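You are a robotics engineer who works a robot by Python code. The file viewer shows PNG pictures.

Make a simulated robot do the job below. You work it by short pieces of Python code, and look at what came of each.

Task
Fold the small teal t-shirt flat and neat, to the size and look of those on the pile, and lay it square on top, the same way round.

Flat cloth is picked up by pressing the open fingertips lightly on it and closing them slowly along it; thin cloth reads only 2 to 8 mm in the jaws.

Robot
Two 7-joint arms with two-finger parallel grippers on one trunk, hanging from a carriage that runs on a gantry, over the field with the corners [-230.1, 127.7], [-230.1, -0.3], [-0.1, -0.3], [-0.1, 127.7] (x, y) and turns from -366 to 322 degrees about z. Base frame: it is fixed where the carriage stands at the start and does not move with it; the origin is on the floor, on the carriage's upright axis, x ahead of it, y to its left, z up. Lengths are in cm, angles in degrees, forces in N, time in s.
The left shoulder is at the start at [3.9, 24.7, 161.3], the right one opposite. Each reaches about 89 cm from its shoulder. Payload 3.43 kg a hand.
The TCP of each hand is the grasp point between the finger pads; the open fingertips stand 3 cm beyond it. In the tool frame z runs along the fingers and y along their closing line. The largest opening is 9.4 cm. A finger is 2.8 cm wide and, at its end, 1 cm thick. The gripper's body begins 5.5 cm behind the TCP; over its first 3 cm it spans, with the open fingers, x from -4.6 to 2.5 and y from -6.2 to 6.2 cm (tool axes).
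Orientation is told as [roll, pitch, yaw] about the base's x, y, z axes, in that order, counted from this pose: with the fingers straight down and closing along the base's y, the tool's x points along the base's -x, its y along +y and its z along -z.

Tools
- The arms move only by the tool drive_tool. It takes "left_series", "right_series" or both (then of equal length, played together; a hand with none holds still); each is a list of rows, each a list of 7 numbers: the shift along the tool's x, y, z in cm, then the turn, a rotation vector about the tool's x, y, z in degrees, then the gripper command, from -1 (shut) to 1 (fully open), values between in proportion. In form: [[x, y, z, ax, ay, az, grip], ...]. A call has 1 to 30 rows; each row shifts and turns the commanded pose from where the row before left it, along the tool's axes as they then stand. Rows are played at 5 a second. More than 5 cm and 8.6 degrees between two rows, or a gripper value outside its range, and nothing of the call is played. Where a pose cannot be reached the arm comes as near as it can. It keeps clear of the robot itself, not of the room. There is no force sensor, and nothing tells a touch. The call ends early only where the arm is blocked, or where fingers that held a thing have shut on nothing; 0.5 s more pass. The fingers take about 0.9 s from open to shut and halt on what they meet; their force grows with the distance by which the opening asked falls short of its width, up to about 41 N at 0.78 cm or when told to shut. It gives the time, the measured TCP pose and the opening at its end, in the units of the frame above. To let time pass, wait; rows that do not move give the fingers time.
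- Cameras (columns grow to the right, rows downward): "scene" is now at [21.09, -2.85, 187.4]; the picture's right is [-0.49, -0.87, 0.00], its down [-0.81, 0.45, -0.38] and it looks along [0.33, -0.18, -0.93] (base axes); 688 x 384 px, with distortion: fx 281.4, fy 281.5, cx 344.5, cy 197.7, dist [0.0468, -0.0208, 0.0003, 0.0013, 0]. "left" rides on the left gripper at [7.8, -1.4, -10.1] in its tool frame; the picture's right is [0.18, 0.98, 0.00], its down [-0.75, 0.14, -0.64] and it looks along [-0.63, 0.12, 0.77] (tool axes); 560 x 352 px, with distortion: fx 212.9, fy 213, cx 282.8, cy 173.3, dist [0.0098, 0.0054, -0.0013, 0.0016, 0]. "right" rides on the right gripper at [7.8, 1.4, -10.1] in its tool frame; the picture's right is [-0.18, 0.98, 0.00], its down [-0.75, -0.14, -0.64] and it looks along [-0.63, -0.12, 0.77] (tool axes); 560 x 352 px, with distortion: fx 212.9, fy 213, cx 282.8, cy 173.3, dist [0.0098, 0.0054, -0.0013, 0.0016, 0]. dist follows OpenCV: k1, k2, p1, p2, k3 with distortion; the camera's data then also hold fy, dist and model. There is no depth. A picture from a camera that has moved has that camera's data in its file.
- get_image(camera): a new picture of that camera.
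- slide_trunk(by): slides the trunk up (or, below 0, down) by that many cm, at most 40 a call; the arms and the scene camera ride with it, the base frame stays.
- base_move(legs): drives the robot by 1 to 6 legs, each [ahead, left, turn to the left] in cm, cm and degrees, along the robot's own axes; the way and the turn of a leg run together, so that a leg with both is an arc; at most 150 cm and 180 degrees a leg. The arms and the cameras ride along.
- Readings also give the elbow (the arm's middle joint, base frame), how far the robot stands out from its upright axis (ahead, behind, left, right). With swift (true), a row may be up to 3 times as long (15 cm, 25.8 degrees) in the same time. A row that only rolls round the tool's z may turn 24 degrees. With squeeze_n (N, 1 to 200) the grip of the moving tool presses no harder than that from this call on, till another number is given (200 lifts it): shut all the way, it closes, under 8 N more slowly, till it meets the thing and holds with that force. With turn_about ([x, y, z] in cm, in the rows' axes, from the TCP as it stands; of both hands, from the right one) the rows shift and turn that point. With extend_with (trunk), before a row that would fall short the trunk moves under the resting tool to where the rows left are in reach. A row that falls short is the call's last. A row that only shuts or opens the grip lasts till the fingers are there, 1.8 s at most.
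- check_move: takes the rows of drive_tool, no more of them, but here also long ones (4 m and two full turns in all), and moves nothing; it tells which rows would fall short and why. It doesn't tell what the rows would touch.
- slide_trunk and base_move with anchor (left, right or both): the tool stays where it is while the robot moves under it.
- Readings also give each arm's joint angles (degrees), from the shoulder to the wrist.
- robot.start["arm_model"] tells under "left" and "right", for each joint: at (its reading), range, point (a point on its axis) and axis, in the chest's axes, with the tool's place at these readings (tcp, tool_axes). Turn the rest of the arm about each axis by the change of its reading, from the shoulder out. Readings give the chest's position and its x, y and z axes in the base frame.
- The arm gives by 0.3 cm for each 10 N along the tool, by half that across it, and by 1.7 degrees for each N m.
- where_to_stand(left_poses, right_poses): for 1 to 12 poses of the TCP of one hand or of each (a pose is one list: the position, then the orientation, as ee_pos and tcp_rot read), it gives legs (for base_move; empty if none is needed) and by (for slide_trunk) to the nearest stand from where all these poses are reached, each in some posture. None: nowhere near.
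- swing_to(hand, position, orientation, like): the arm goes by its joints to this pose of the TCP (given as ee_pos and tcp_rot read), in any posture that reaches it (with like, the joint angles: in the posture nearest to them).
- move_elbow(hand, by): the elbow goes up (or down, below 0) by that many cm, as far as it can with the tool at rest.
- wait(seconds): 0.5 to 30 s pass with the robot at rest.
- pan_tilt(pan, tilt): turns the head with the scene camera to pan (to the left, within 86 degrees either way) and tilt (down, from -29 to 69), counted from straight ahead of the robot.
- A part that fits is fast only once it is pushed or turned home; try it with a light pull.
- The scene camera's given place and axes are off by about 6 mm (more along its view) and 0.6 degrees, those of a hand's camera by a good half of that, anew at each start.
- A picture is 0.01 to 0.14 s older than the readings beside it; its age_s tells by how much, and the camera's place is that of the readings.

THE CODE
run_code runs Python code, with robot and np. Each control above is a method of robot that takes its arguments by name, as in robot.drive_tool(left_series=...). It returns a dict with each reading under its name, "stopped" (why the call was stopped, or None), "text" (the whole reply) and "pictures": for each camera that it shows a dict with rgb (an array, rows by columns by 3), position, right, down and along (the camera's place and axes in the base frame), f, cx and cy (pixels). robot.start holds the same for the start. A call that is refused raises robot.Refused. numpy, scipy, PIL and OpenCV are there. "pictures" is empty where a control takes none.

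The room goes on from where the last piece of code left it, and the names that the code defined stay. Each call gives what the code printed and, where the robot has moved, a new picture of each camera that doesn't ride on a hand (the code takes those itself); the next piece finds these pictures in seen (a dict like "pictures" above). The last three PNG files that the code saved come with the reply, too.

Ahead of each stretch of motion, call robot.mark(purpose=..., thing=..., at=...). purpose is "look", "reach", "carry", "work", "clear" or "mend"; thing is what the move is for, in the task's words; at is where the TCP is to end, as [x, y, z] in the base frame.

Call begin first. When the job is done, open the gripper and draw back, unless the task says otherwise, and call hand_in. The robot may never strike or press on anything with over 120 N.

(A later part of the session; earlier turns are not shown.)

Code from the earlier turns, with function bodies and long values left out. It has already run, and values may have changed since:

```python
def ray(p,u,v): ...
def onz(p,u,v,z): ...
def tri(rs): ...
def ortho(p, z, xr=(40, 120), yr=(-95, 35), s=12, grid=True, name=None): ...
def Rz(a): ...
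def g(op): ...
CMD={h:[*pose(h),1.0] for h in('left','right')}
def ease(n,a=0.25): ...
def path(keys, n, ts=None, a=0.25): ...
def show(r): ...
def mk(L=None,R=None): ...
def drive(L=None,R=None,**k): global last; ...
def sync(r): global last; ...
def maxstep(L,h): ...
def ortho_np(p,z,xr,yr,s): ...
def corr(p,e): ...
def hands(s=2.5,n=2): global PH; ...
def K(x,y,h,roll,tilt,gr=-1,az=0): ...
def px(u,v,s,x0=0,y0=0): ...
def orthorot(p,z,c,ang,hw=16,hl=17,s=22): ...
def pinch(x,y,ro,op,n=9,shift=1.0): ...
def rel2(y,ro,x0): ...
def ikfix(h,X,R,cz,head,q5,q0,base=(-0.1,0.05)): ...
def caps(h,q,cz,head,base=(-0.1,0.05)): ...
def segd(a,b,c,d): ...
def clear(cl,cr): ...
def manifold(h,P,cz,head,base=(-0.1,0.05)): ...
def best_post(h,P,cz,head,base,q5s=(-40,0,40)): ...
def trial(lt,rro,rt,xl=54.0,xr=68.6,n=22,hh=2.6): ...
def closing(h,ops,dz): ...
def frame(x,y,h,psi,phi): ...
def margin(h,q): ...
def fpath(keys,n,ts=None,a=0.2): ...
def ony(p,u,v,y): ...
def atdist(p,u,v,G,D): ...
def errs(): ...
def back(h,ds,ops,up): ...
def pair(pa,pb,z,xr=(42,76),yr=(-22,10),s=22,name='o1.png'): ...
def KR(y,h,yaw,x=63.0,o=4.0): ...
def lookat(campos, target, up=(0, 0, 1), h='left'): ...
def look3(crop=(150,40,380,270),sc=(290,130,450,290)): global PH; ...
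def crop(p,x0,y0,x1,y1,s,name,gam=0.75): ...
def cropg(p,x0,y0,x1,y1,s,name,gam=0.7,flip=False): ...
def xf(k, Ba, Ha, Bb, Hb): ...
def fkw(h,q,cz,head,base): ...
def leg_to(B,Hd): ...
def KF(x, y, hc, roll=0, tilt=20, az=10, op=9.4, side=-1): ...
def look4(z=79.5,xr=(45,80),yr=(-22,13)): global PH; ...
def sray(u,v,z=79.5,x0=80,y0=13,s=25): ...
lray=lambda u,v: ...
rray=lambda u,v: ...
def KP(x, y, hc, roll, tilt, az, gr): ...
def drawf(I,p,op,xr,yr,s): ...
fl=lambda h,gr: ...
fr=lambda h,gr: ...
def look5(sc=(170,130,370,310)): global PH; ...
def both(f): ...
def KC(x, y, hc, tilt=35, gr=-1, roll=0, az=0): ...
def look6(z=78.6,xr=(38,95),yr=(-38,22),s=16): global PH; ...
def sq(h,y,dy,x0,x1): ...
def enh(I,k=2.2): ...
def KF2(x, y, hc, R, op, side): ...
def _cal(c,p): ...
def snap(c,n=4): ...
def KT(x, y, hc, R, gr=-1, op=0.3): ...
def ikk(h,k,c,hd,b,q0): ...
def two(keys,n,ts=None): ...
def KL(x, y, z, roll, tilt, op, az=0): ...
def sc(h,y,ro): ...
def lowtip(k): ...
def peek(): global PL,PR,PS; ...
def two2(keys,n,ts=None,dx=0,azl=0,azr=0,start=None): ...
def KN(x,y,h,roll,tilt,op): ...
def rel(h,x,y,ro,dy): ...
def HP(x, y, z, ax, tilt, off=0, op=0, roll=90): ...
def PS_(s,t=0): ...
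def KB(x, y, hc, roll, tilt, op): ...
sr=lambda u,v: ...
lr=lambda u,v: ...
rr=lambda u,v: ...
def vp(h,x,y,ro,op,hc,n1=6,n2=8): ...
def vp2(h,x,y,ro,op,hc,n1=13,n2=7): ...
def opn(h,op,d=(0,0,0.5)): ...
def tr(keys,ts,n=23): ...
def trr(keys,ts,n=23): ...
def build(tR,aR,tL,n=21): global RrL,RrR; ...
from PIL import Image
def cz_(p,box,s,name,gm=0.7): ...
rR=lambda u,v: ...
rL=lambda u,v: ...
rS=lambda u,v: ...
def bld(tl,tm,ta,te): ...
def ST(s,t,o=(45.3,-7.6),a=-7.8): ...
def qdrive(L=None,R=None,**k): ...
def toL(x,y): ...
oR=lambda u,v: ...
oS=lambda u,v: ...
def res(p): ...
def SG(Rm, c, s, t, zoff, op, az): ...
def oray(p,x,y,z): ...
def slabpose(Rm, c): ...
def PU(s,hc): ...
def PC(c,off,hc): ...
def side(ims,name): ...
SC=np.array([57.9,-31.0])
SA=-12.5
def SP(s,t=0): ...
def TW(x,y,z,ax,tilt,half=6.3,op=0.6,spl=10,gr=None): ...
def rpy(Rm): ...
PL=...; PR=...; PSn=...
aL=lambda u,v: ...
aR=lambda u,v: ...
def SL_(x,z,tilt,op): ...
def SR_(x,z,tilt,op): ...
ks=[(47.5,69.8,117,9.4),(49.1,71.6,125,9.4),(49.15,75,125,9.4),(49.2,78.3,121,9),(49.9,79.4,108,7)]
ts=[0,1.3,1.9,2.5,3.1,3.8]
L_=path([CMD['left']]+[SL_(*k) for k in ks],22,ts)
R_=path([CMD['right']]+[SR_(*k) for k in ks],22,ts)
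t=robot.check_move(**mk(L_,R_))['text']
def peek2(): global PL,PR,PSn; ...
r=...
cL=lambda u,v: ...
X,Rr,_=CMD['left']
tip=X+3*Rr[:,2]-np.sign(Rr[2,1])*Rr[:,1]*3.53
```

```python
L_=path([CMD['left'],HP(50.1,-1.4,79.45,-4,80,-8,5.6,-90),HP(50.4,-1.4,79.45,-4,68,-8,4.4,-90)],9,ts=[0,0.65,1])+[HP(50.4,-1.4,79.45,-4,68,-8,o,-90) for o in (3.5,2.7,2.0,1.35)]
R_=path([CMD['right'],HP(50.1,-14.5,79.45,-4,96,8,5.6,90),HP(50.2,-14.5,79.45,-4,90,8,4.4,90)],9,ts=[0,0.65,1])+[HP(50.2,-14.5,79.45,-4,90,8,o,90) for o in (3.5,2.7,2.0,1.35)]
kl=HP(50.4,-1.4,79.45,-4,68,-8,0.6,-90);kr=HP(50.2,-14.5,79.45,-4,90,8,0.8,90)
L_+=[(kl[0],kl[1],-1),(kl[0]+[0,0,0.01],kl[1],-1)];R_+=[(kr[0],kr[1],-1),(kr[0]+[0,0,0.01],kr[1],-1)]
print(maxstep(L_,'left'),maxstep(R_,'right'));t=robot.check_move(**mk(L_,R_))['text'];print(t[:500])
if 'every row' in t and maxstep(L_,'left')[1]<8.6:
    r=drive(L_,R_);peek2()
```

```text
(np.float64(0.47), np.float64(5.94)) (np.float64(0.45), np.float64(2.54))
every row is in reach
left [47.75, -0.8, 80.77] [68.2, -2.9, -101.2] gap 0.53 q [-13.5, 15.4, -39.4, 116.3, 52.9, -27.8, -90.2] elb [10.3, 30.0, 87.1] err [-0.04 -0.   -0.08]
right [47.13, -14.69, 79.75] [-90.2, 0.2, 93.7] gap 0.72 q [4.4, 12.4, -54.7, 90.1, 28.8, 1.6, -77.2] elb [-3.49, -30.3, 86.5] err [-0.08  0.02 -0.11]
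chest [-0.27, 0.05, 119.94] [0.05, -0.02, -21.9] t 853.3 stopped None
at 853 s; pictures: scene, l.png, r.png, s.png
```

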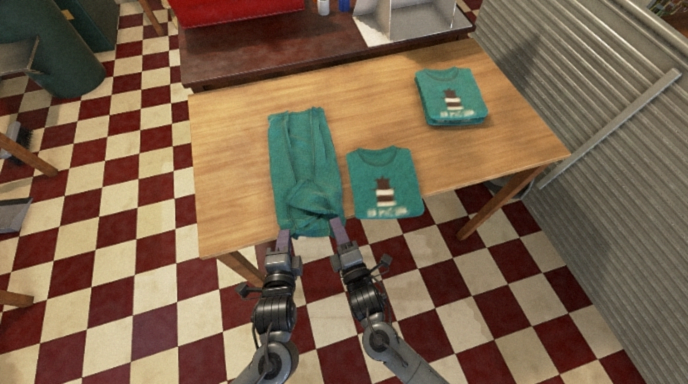

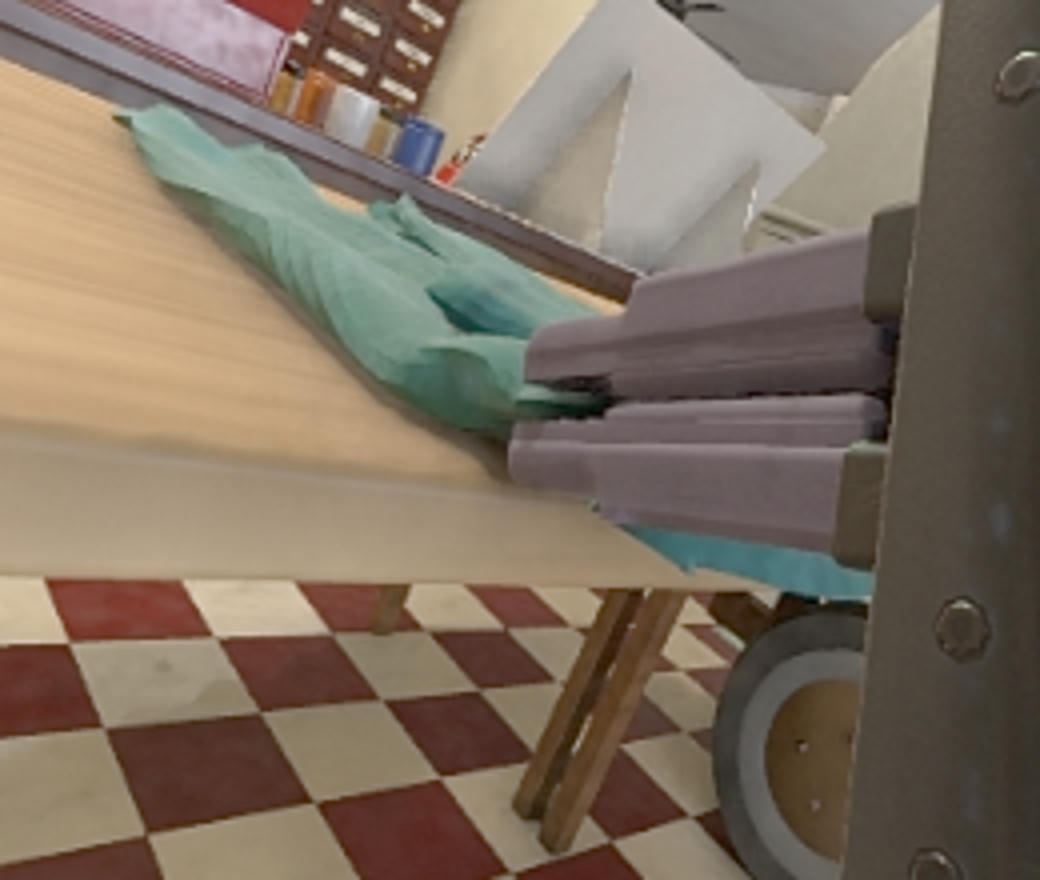

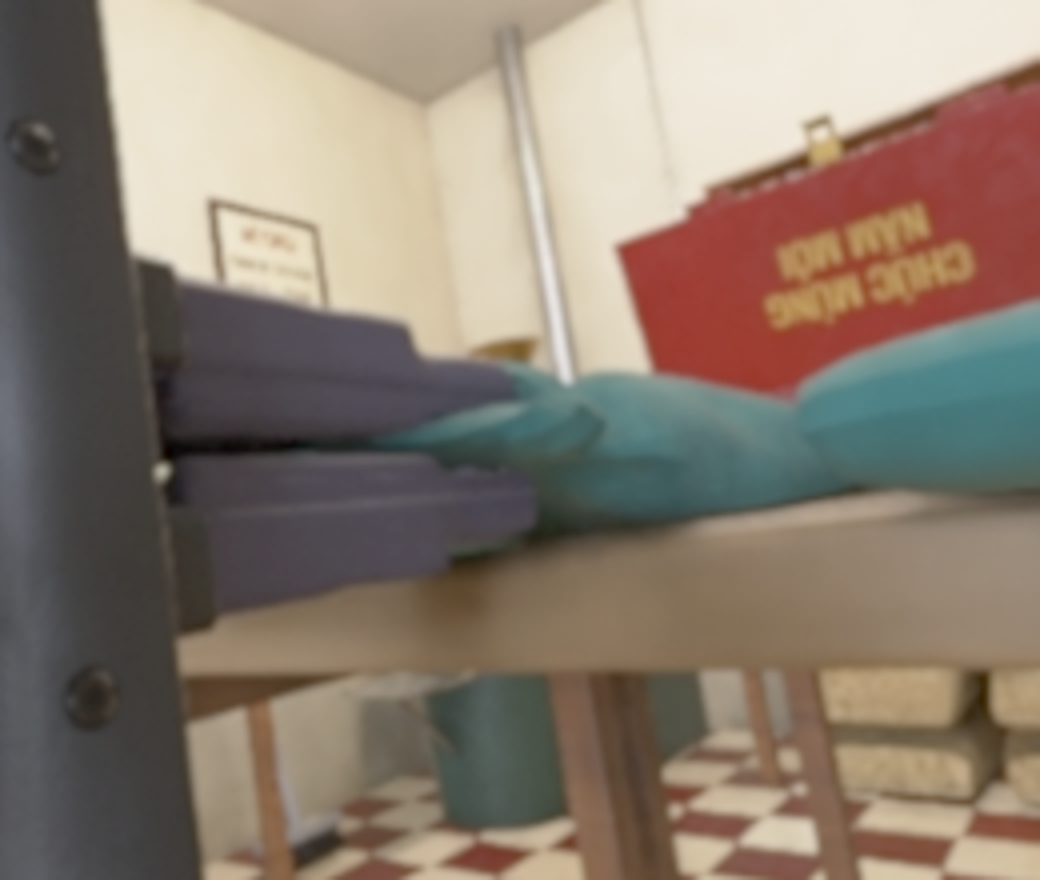

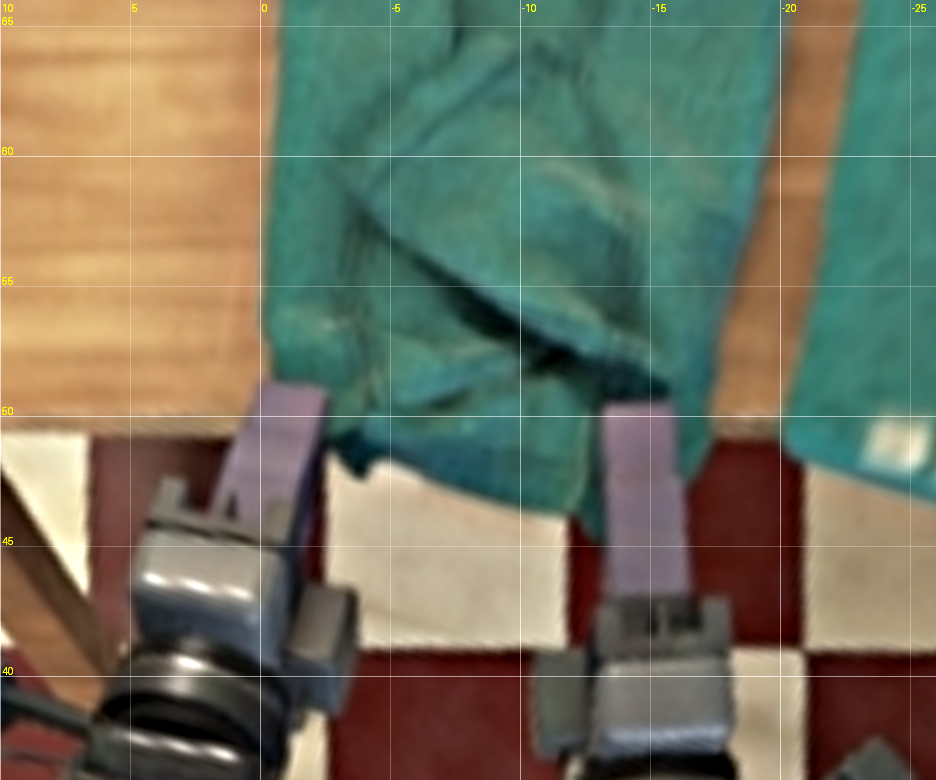

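```python
def HOLD(x,y,z,ax,tilt,phi=0,half=6.5,lead=1.1,tl=None):
    # phi: angle of the cloth from hanging straight down (90 = lying forward)
    out=[];dc=Rz(ax)@np.array([np.sin(np.radians(phi)),0,-np.cos(np.radians(phi))])
    for sg,ro,off,op in((1,-90,-5.5,0.55),(-1,90,10.5,0.75)):
        p=np.array([x,y,z])+sg*half*Rz(ax)[:,1]-sg*lead*dc
        k=HP(*p,ax,tilt if (sg<0 or tl is None) else tl,off,op,ro);out.append((k[0],k[1],-1))
    return out
def two(keys,n,ts=None):
    return path([CMD['left']]+[k[0] for k in keys],n,ts),path([CMD['right']]+[k[1] for k in keys],n,ts)
def go(keys,n,ts=None):
    L_,R_=two(keys,n,ts);ml,mr=maxstep(L_,'left'),maxstep(R_,'right')
    t=robot.check_move(**mk(L_,R_))['text'];print(ml,mr,t[:400])
    if 'every row' in t and max(ml[1],mr[1])<8.6 and max(ml[0],mr[0])<5: return drive(L_,R_)
robot.mark(purpose='carry',thing='small teal t-shirt',at=[70,-11,116])
r=go([HOLD(50.6,-8.0,86,-6.5,72,45,tl=64),HOLD(57,-8.8,97,-6.5,60,15,tl=58),HOLD(66,-9.8,107,-6.5,52,5),HOLD(73,-10.6,114,-6.5,48,0)],22,[0,0.8,1.9,3,3.9])
def look7():
    global PL,PR,PSn
    PL=snap('left',4);PR=snap('right',4);PSn=snap('scene',6)
    for p,k,name in((PL,1,'l.png'),(PR,-1,'r.png')):
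        a=np.rot90(np.asarray(p['rgb']).astype(float),k);a=(np.clip(a/255,0,1)**0.75*255).astype(np.uint8)
        Image.fromarray(a).resize((a.shape[1]*2,a.shape[0]*2),Image.BICUBIC).save(name)
    cz_(PSn,(220,20,500,280),4,'s.png',0.8)
look7()
```

```text
(np.float64(2.97), np.float64(1.2)) (np.float64(2.82), np.float64(4.64)) left hand would fall short: row 10, 11, 12, 13, 14, 15, 16, 17, 18, 19, 20, 21 (row 10: the arm would meet the robot's body; short by 0.9 cm and 0.0 degrees; another posture of the arm reaches the last pose; with extend_with the robot looks for a place from which the rows are in reach)
at 853 s; pictures: scene, l.png, r.png, s.png
```

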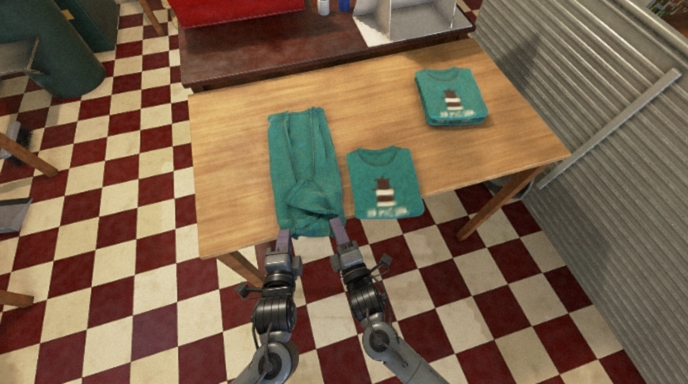

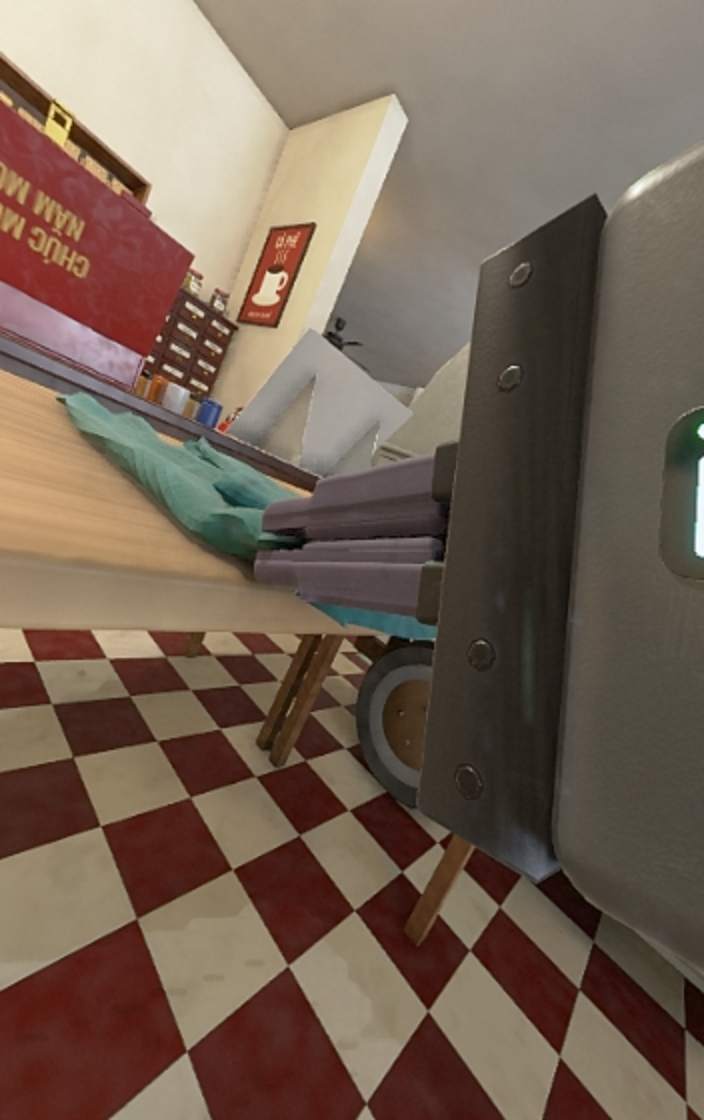

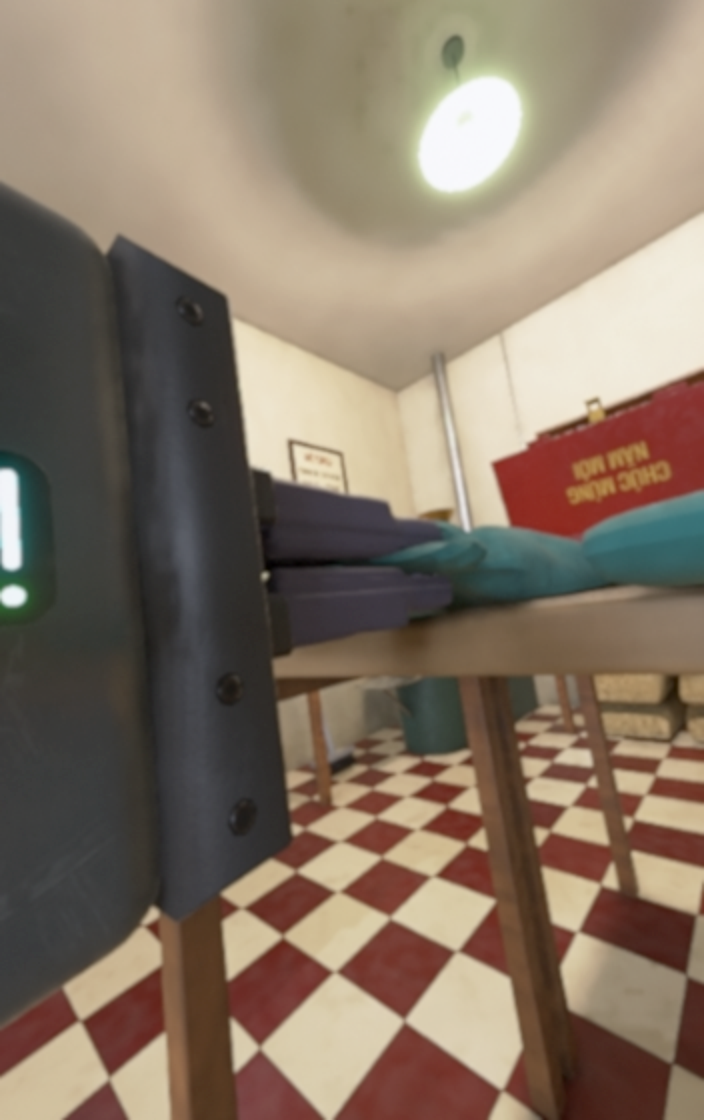

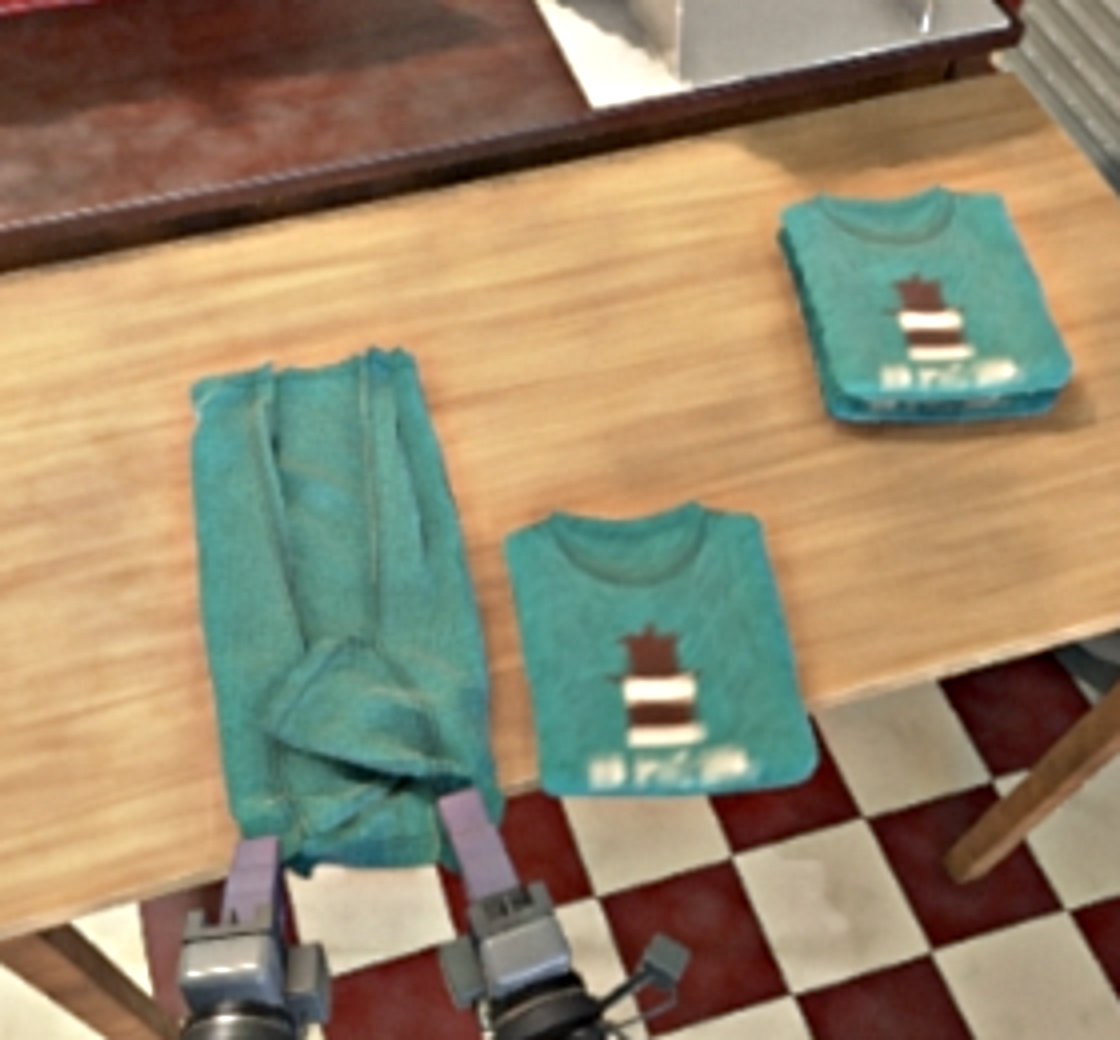

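```python
def HOLD(x,y,z,ax,tilt,phi=0,half=6.5,lead=1.1,tl=None,sl=-5.5,sr=10.5):
    out=[];dc=Rz(ax)@np.array([np.sin(np.radians(phi)),0,-np.cos(np.radians(phi))])
    for sg,ro,off,op in((1,-90,sl,0.55),(-1,90,sr,0.75)):
        p=np.array([x,y,z])+sg*half*Rz(ax)[:,1]-sg*lead*dc
        k=HP(*p,ax,tilt if (sg<0 or tl is None) else tl,off,op,ro);out.append((k[0],k[1],-1))
    return out
def seq(sl,sr,t3=52):
    kw=dict(sl=sl,sr=sr)
    return [HOLD(50.6,-8.0,86,-6.5,72,45,tl=64,sl=(sl-5.5)/2,sr=(sr+10.5)/2),HOLD(57,-8.8,97,-6.5,60,15,tl=58,**kw),HOLD(66,-9.8,107,-6.5,t3+3,5,**kw),HOLD(73,-10.6,114,-6.5,t3,0,**kw),
            HOLD(*SP(15.5,8),114,-10,t3,**kw),HOLD(*SP(15.5),114,SA,t3,**kw),HOLD(*SP(5),113,SA,t3,**kw),HOLD(*SP(-5),110,SA,t3,**kw),HOLD(*SP(-14),101,SA,t3,**kw),HOLD(*SP(-7),96,SA,42,**kw),HOLD(*SP(0),91,SA,34,**kw),HOLD(*SP(8),83,SA,22,**kw)]
for sl,sr,t3 in((-5.5,10.5,52),(-12,14,52),(-18,16,52),(-22,20,55)):
    ks=seq(sl,sr,t3);L_,R_=two(ks,26)
    print(sl,sr,t3,robot.check_move(**mk(L_,R_))['text'][:600])
```

```text
-5.5 10.5 52 left hand would fall short: row 6, 7, 8, 9, 10, 11, 12, 13, 14, 15, 16, 17, 18, 19, 20, 21, 22, 23, 24, 25, 26 (row 6: the arm would meet the robot's body; short by 2.8 cm and 1.0 degrees; another posture of the arm reaches the last pose; with extend_with the robot looks for a place from which the rows are in reach)
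-12 14 52 every row is in reach
-18 16 52 every row is in reach
-22 20 55 every row is in reach
at 853 s; pictures: scene
```

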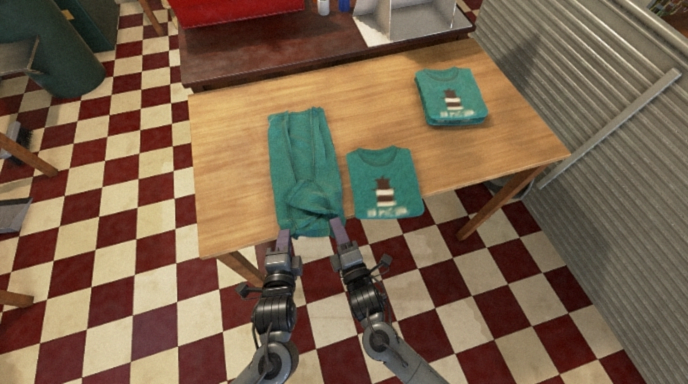

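```python
SPL=dict(sl=-14,sr=14)
ks=seq(-14,14,52)
r=go(ks[:4],22,[0,0.8,1.9,3,3.9]);look7()
```

```text
(np.float64(2.97), np.float64(1.55)) (np.float64(2.79), np.float64(4.66)) every row is in reach
left [71.74, -3.18, 117.03] [52.9, -8.4, -107.5] gap 0.53 q [52.3, 4.6, -14.5, 96.5, 54.9, -96.9, -120.6] elb [39.9, 12.5, 101.6] err [ 0.03  0.   -0.08]
right [69.96, -17.59, 115.01] [-53.3, -8.3, 94.6] gap 0.72 q [58.7, -21.4, -9.0, 67.9, -23.2, -74.7, -65.5] elb [25.4, -23.0, 106.3] err [-0.17 -0.04  0.02]
chest [-0.26, 0.05, 119.91] [0.05, -0.02, -21.9] t 858.2 stopped None
at 859 s; pictures: scene, l.png, r.png, s.png
```

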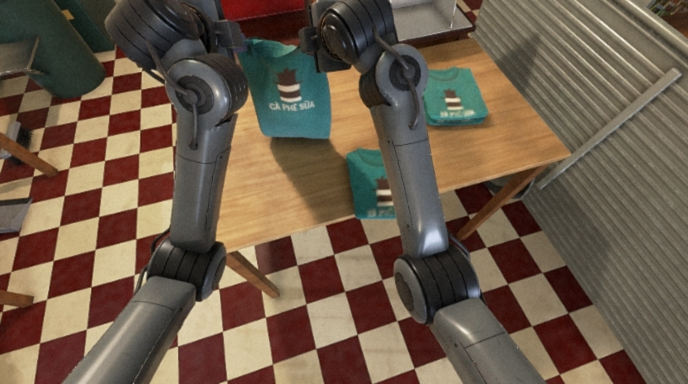

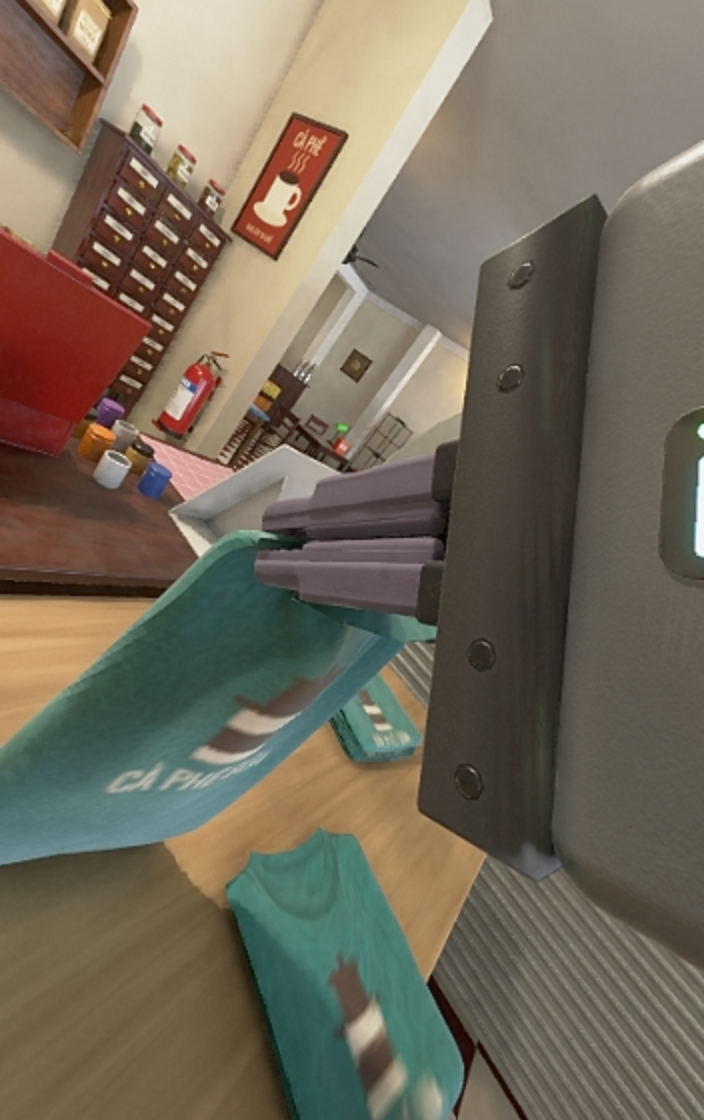

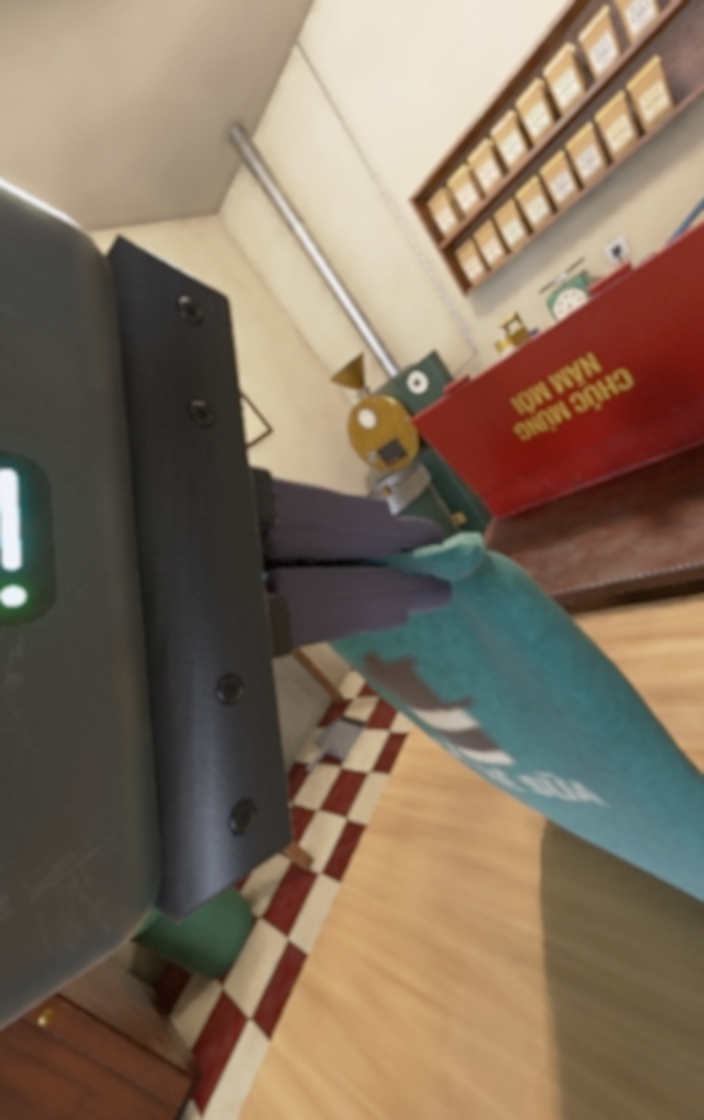

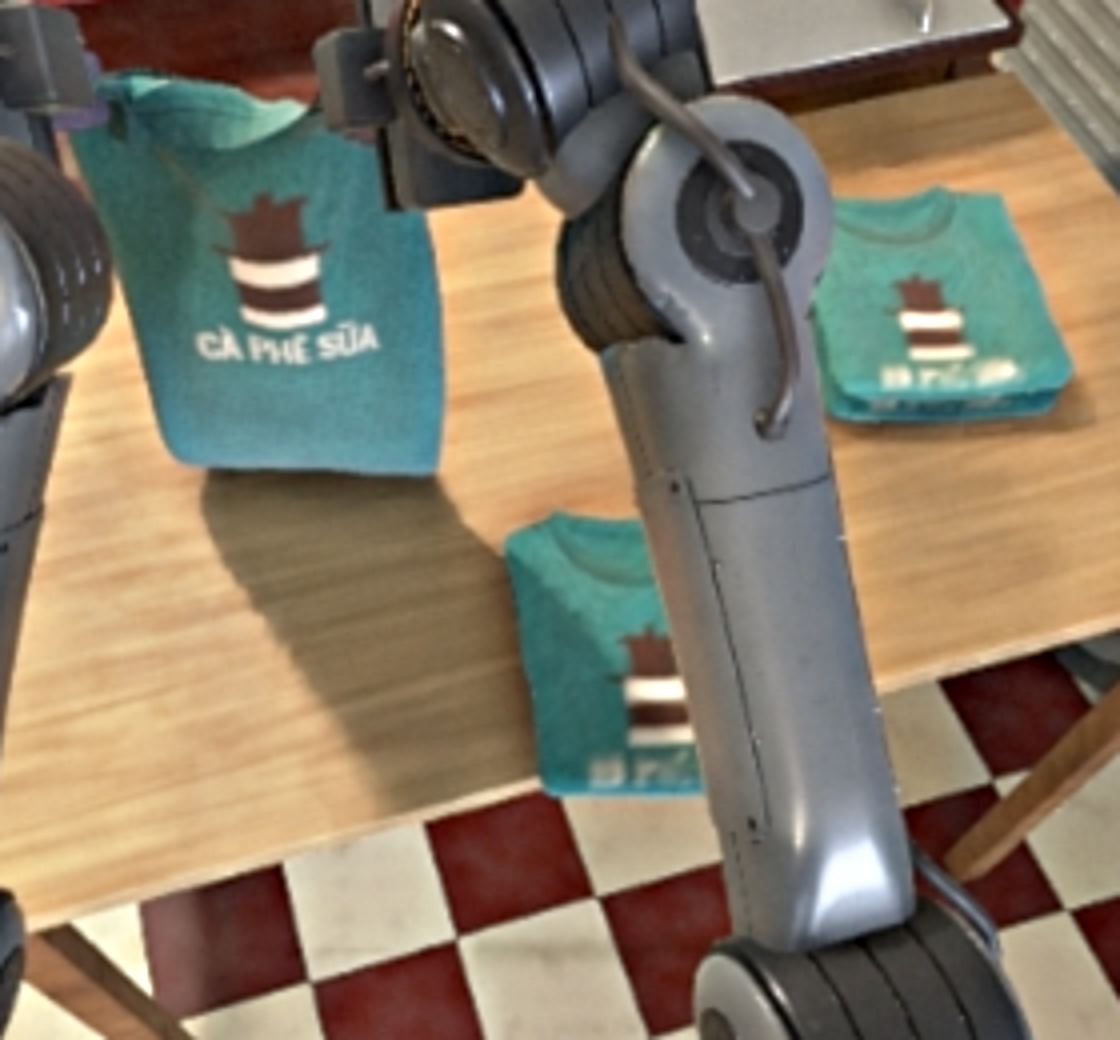

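```python
def toS(X): return (Rz(-SA)[:2,:2]@(np.array(X)[:2]-SC)).round(1)
print([onz(PSn,u,v,79.5)[:2].round(1) for u,v in((263.75,136.25),(329.25,138.75))],[toS(onz(PSn,u,v,79.5)) for u,v in((263.75,136.25),(329.25,138.75))])
r=go([HOLD(*SP(14.5,10),114.3,-10,52,**SPL),HOLD(*SP(15.0,-0.5),114.3,SA,52,**SPL)],18,[0,1.1,2]);look7()
```

```text
[array([83.7, -1.6]), array([ 76.8, -20.8])] [array([18.8, 34.3]), array([16.2, 14.1])]
(np.float64(1.76), np.float64(0.44)) (np.float64(1.73), np.float64(0.44)) every row is in reach
left [72.02, -27.15, 117.26] [52.7, -8.3, -113.6] gap 0.53 q [64.8, -17.8, -15.3, 62.3, 30.2, -74.9, -94.9] elb [36.6, -0.2, 109.1] err [ 0.09  0.07 -0.15]
right [68.69, -41.38, 115.35] [-53.1, -8.6, 88.8] gap 0.72 q [64.9, -10.2, 15.4, 61.6, -32.8, -75.9, -76.8] elb [25.5, -31.3, 108.5] err [-0.17 -0.04  0.06]
chest [-0.25, 0.06, 119.93] [0.05, -0.02, -21.9] t 863.2 stopped None
at 864 s; pictures: scene, l.png, r.png, s.png
```

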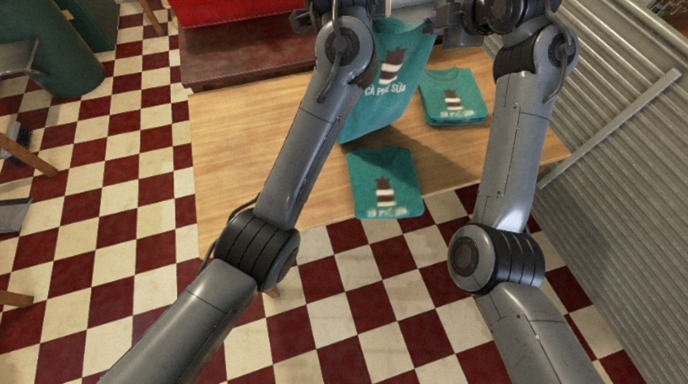

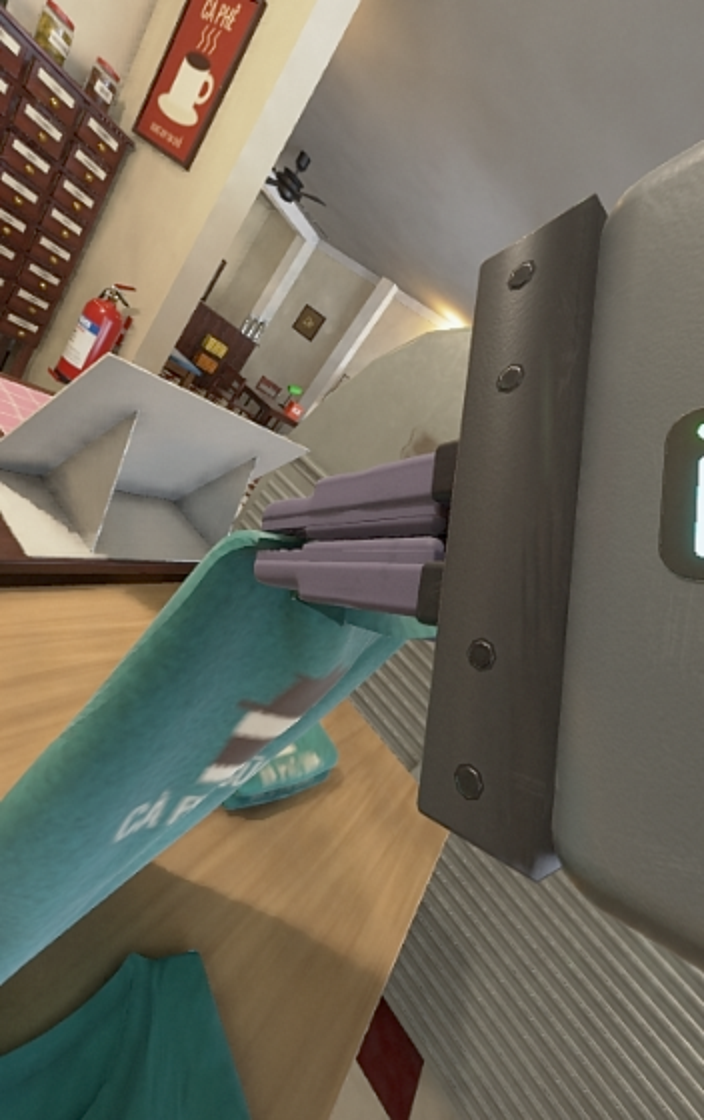

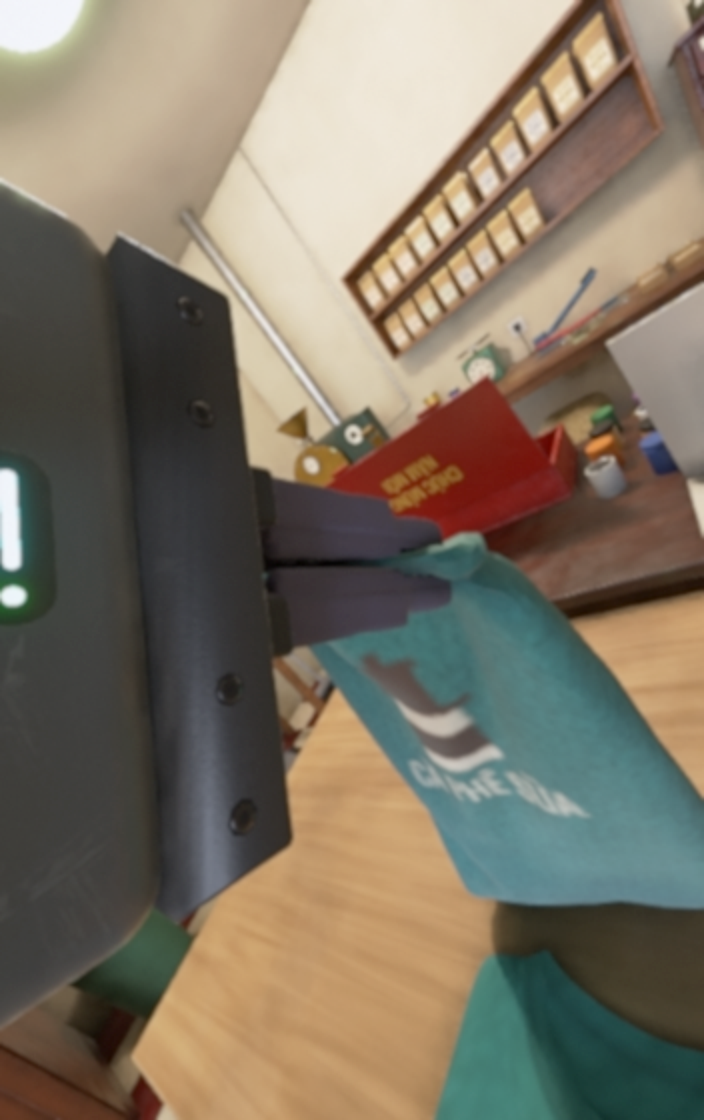

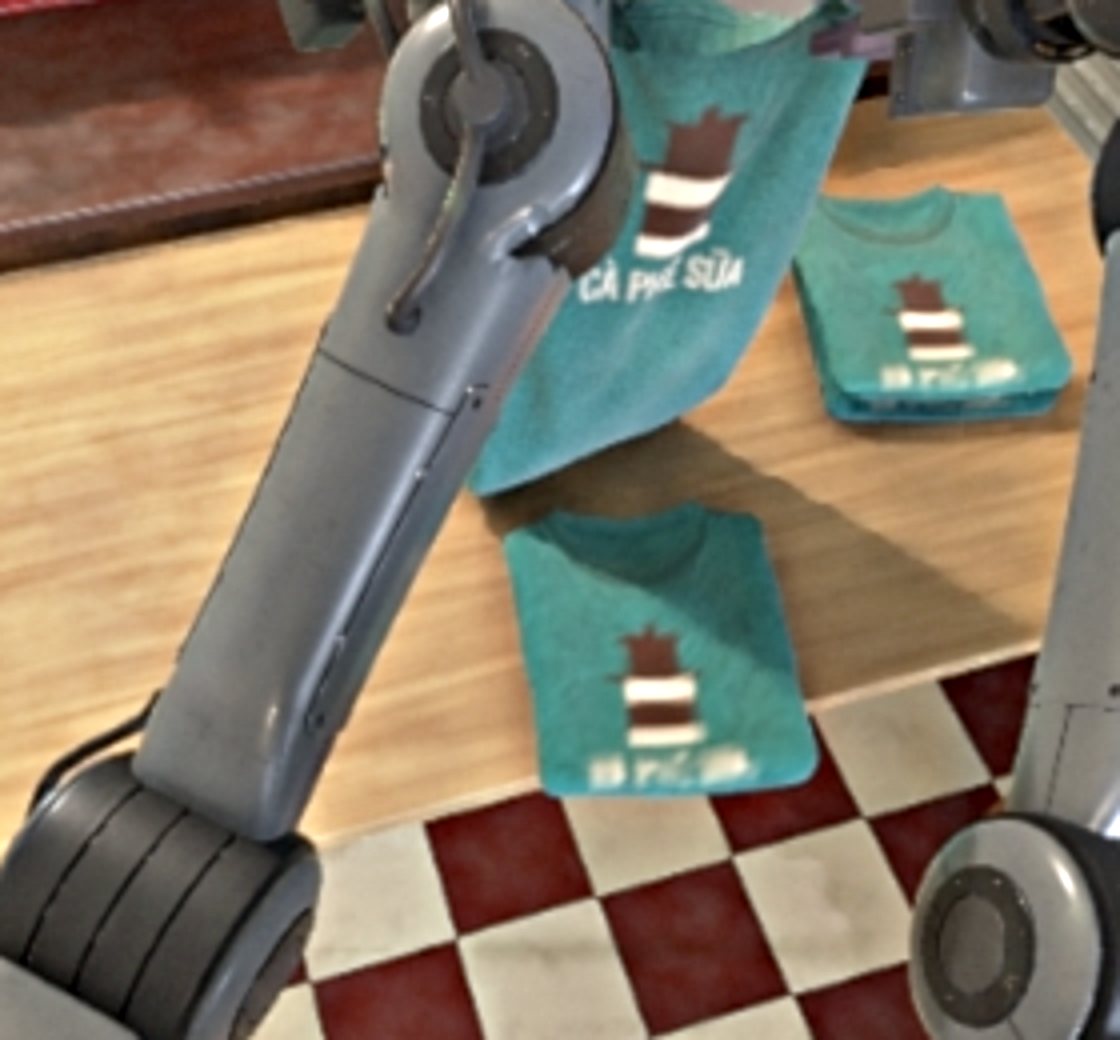

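```python
print([toS(onz(PSn,220+u/4,20+v/4,79.5)) for u,v in((475,492),(600,450),(720,390))])
r=go([HOLD(*SP(13.5,-2.0),116.0,SA-4,52,**SPL),HOLD(*SP(8.0,-1.0),116.0,SA-2,52,**SPL)],10,[0,0.8,2]);look7()
```

```text
[array([14.3, 11.3]), array([17.6,  1.2]), array([23. , -9.3])]
(np.float64(1.45), np.float64(1.24)) (np.float64(1.23), np.float64(1.24)) every row is in reach
left [65.36, -26.22, 118.97] [53.0, -8.7, -115.7] gap 0.53 q [59.8, -13.5, -25.9, 79.2, 35.3, -87.0, -93.3] elb [36.7, 1.7, 106.0] err [ 0.11 -0.04 -0.14]
right [61.51, -40.22, 117.01] [-53.1, -8.5, 86.3] gap 0.68 q [57.6, -17.6, 21.0, 83.7, -38.9, -90.5, -74.6] elb [24.7, -26.7, 104.9] err [-0.18 -0.03  0.02]
chest [-0.25, 0.04, 119.93] [0.05, -0.02, -21.9] t 866.0 stopped None
at 869 s; pictures: scene, l.png, r.png, s.png
```

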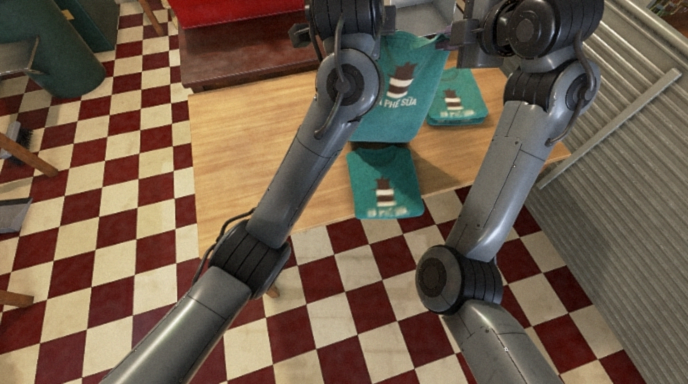

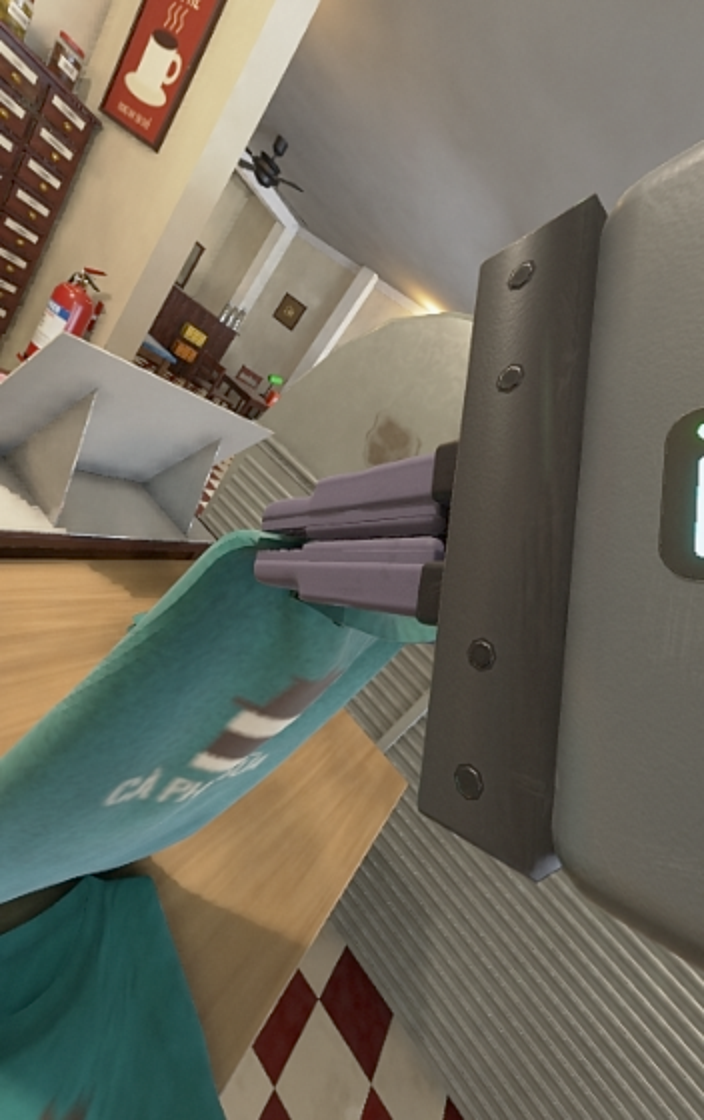

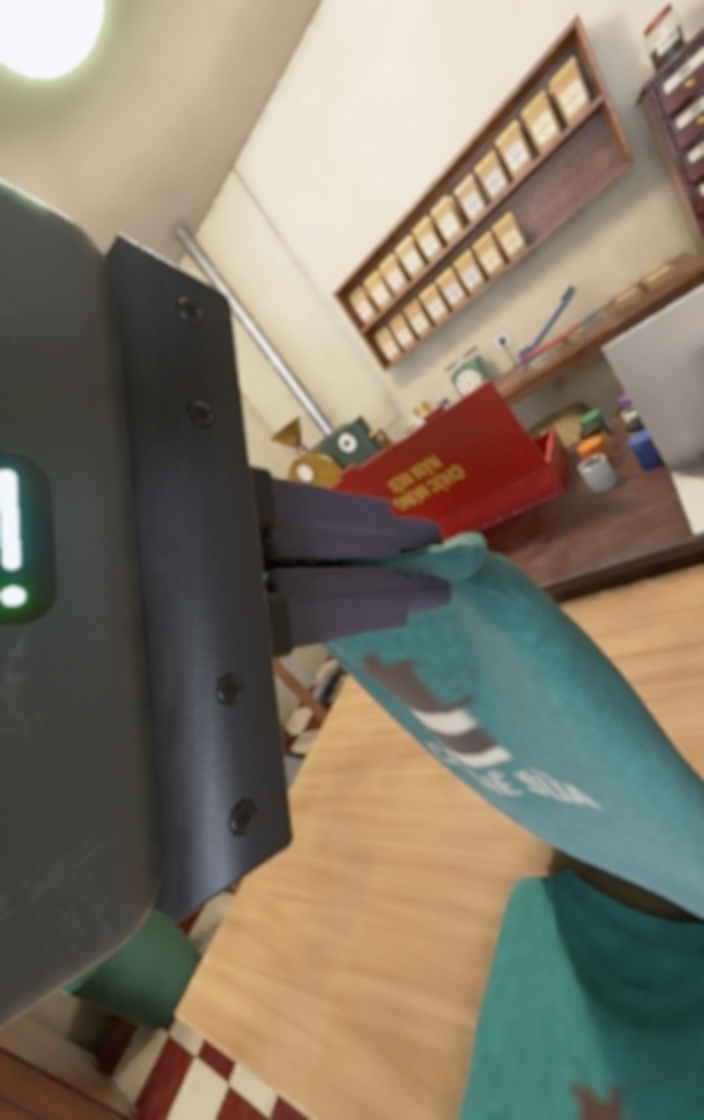

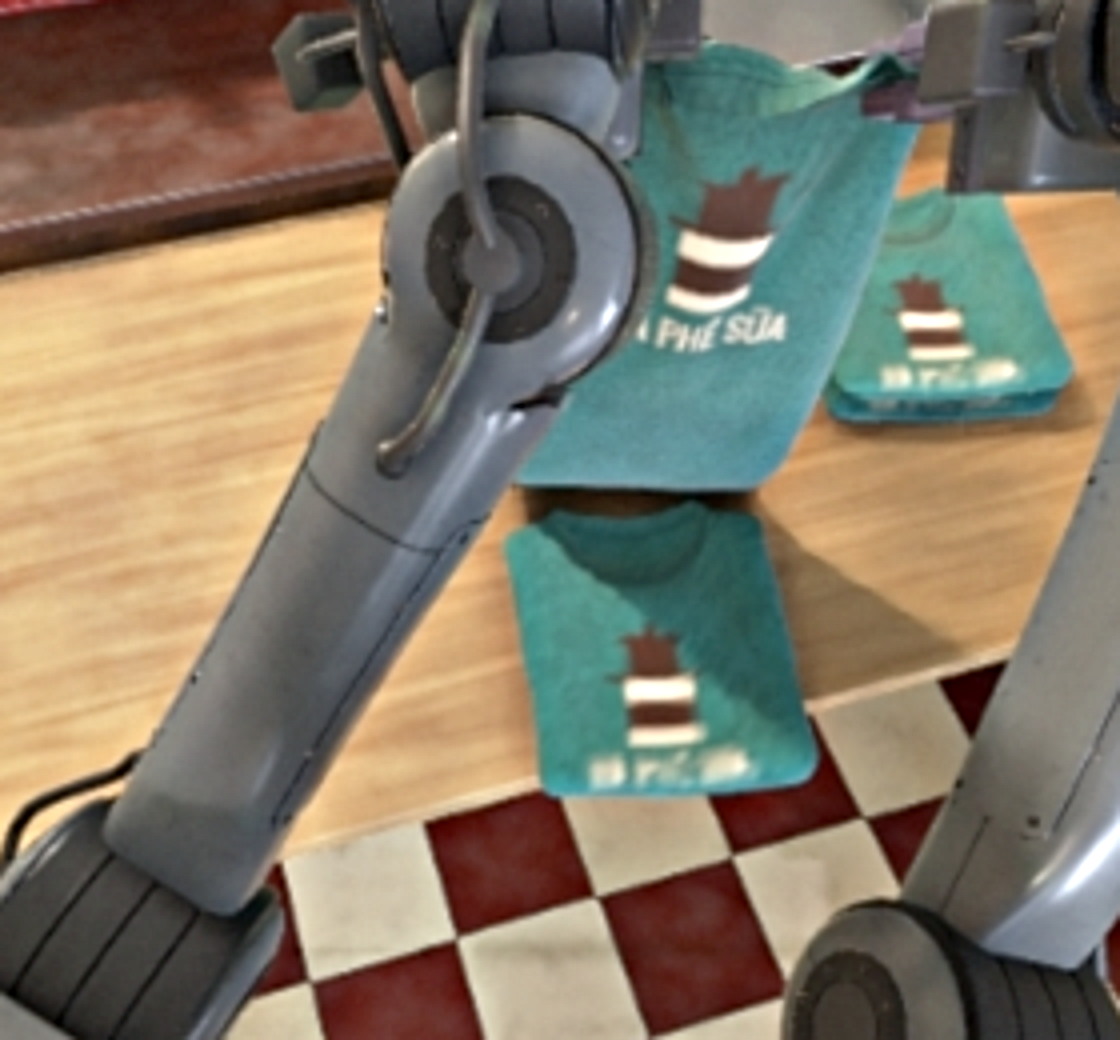

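```python
r=go([HOLD(*SP(1.5,-0.7),114.0,SA-1,52,3,**SPL),HOLD(*SP(-5.5,-0.5),109.0,SA,52,5,**SPL),HOLD(*SP(-13,-0.5),101.5,SA,50,8,**SPL)],18,[0,0.8,1.8,3]);look7()
cz_(PSn,(300,100,500,300),5,'s.png',0.8)
```

```text
(np.float64(1.84), np.float64(0.34)) (np.float64(1.81), np.float64(0.34)) every row is in reach
left [44.64, -21.12, 104.64] [50.8, -8.9, -113.0] gap 0.53 q [57.3, 14.6, -76.3, 118.8, 48.9, -104.5, -54.1] elb [41.3, 15.9, 102.4] err [ 0.13  0.02 -0.03]
right [41.6, -35.39, 102.54] [-51.2, -8.9, 88.3] gap 0.68 q [17.1, -10.0, -6.9, 128.7, 49.6, -101.9, -144.6] elb [8.4, -23.2, 89.0] err [-0.14 -0.06 -0.03]
chest [-0.25, 0.06, 119.93] [0.05, -0.02, -21.9] t 874.5 stopped None
at 875 s; pictures: scene, l.png, r.png, s.png
```

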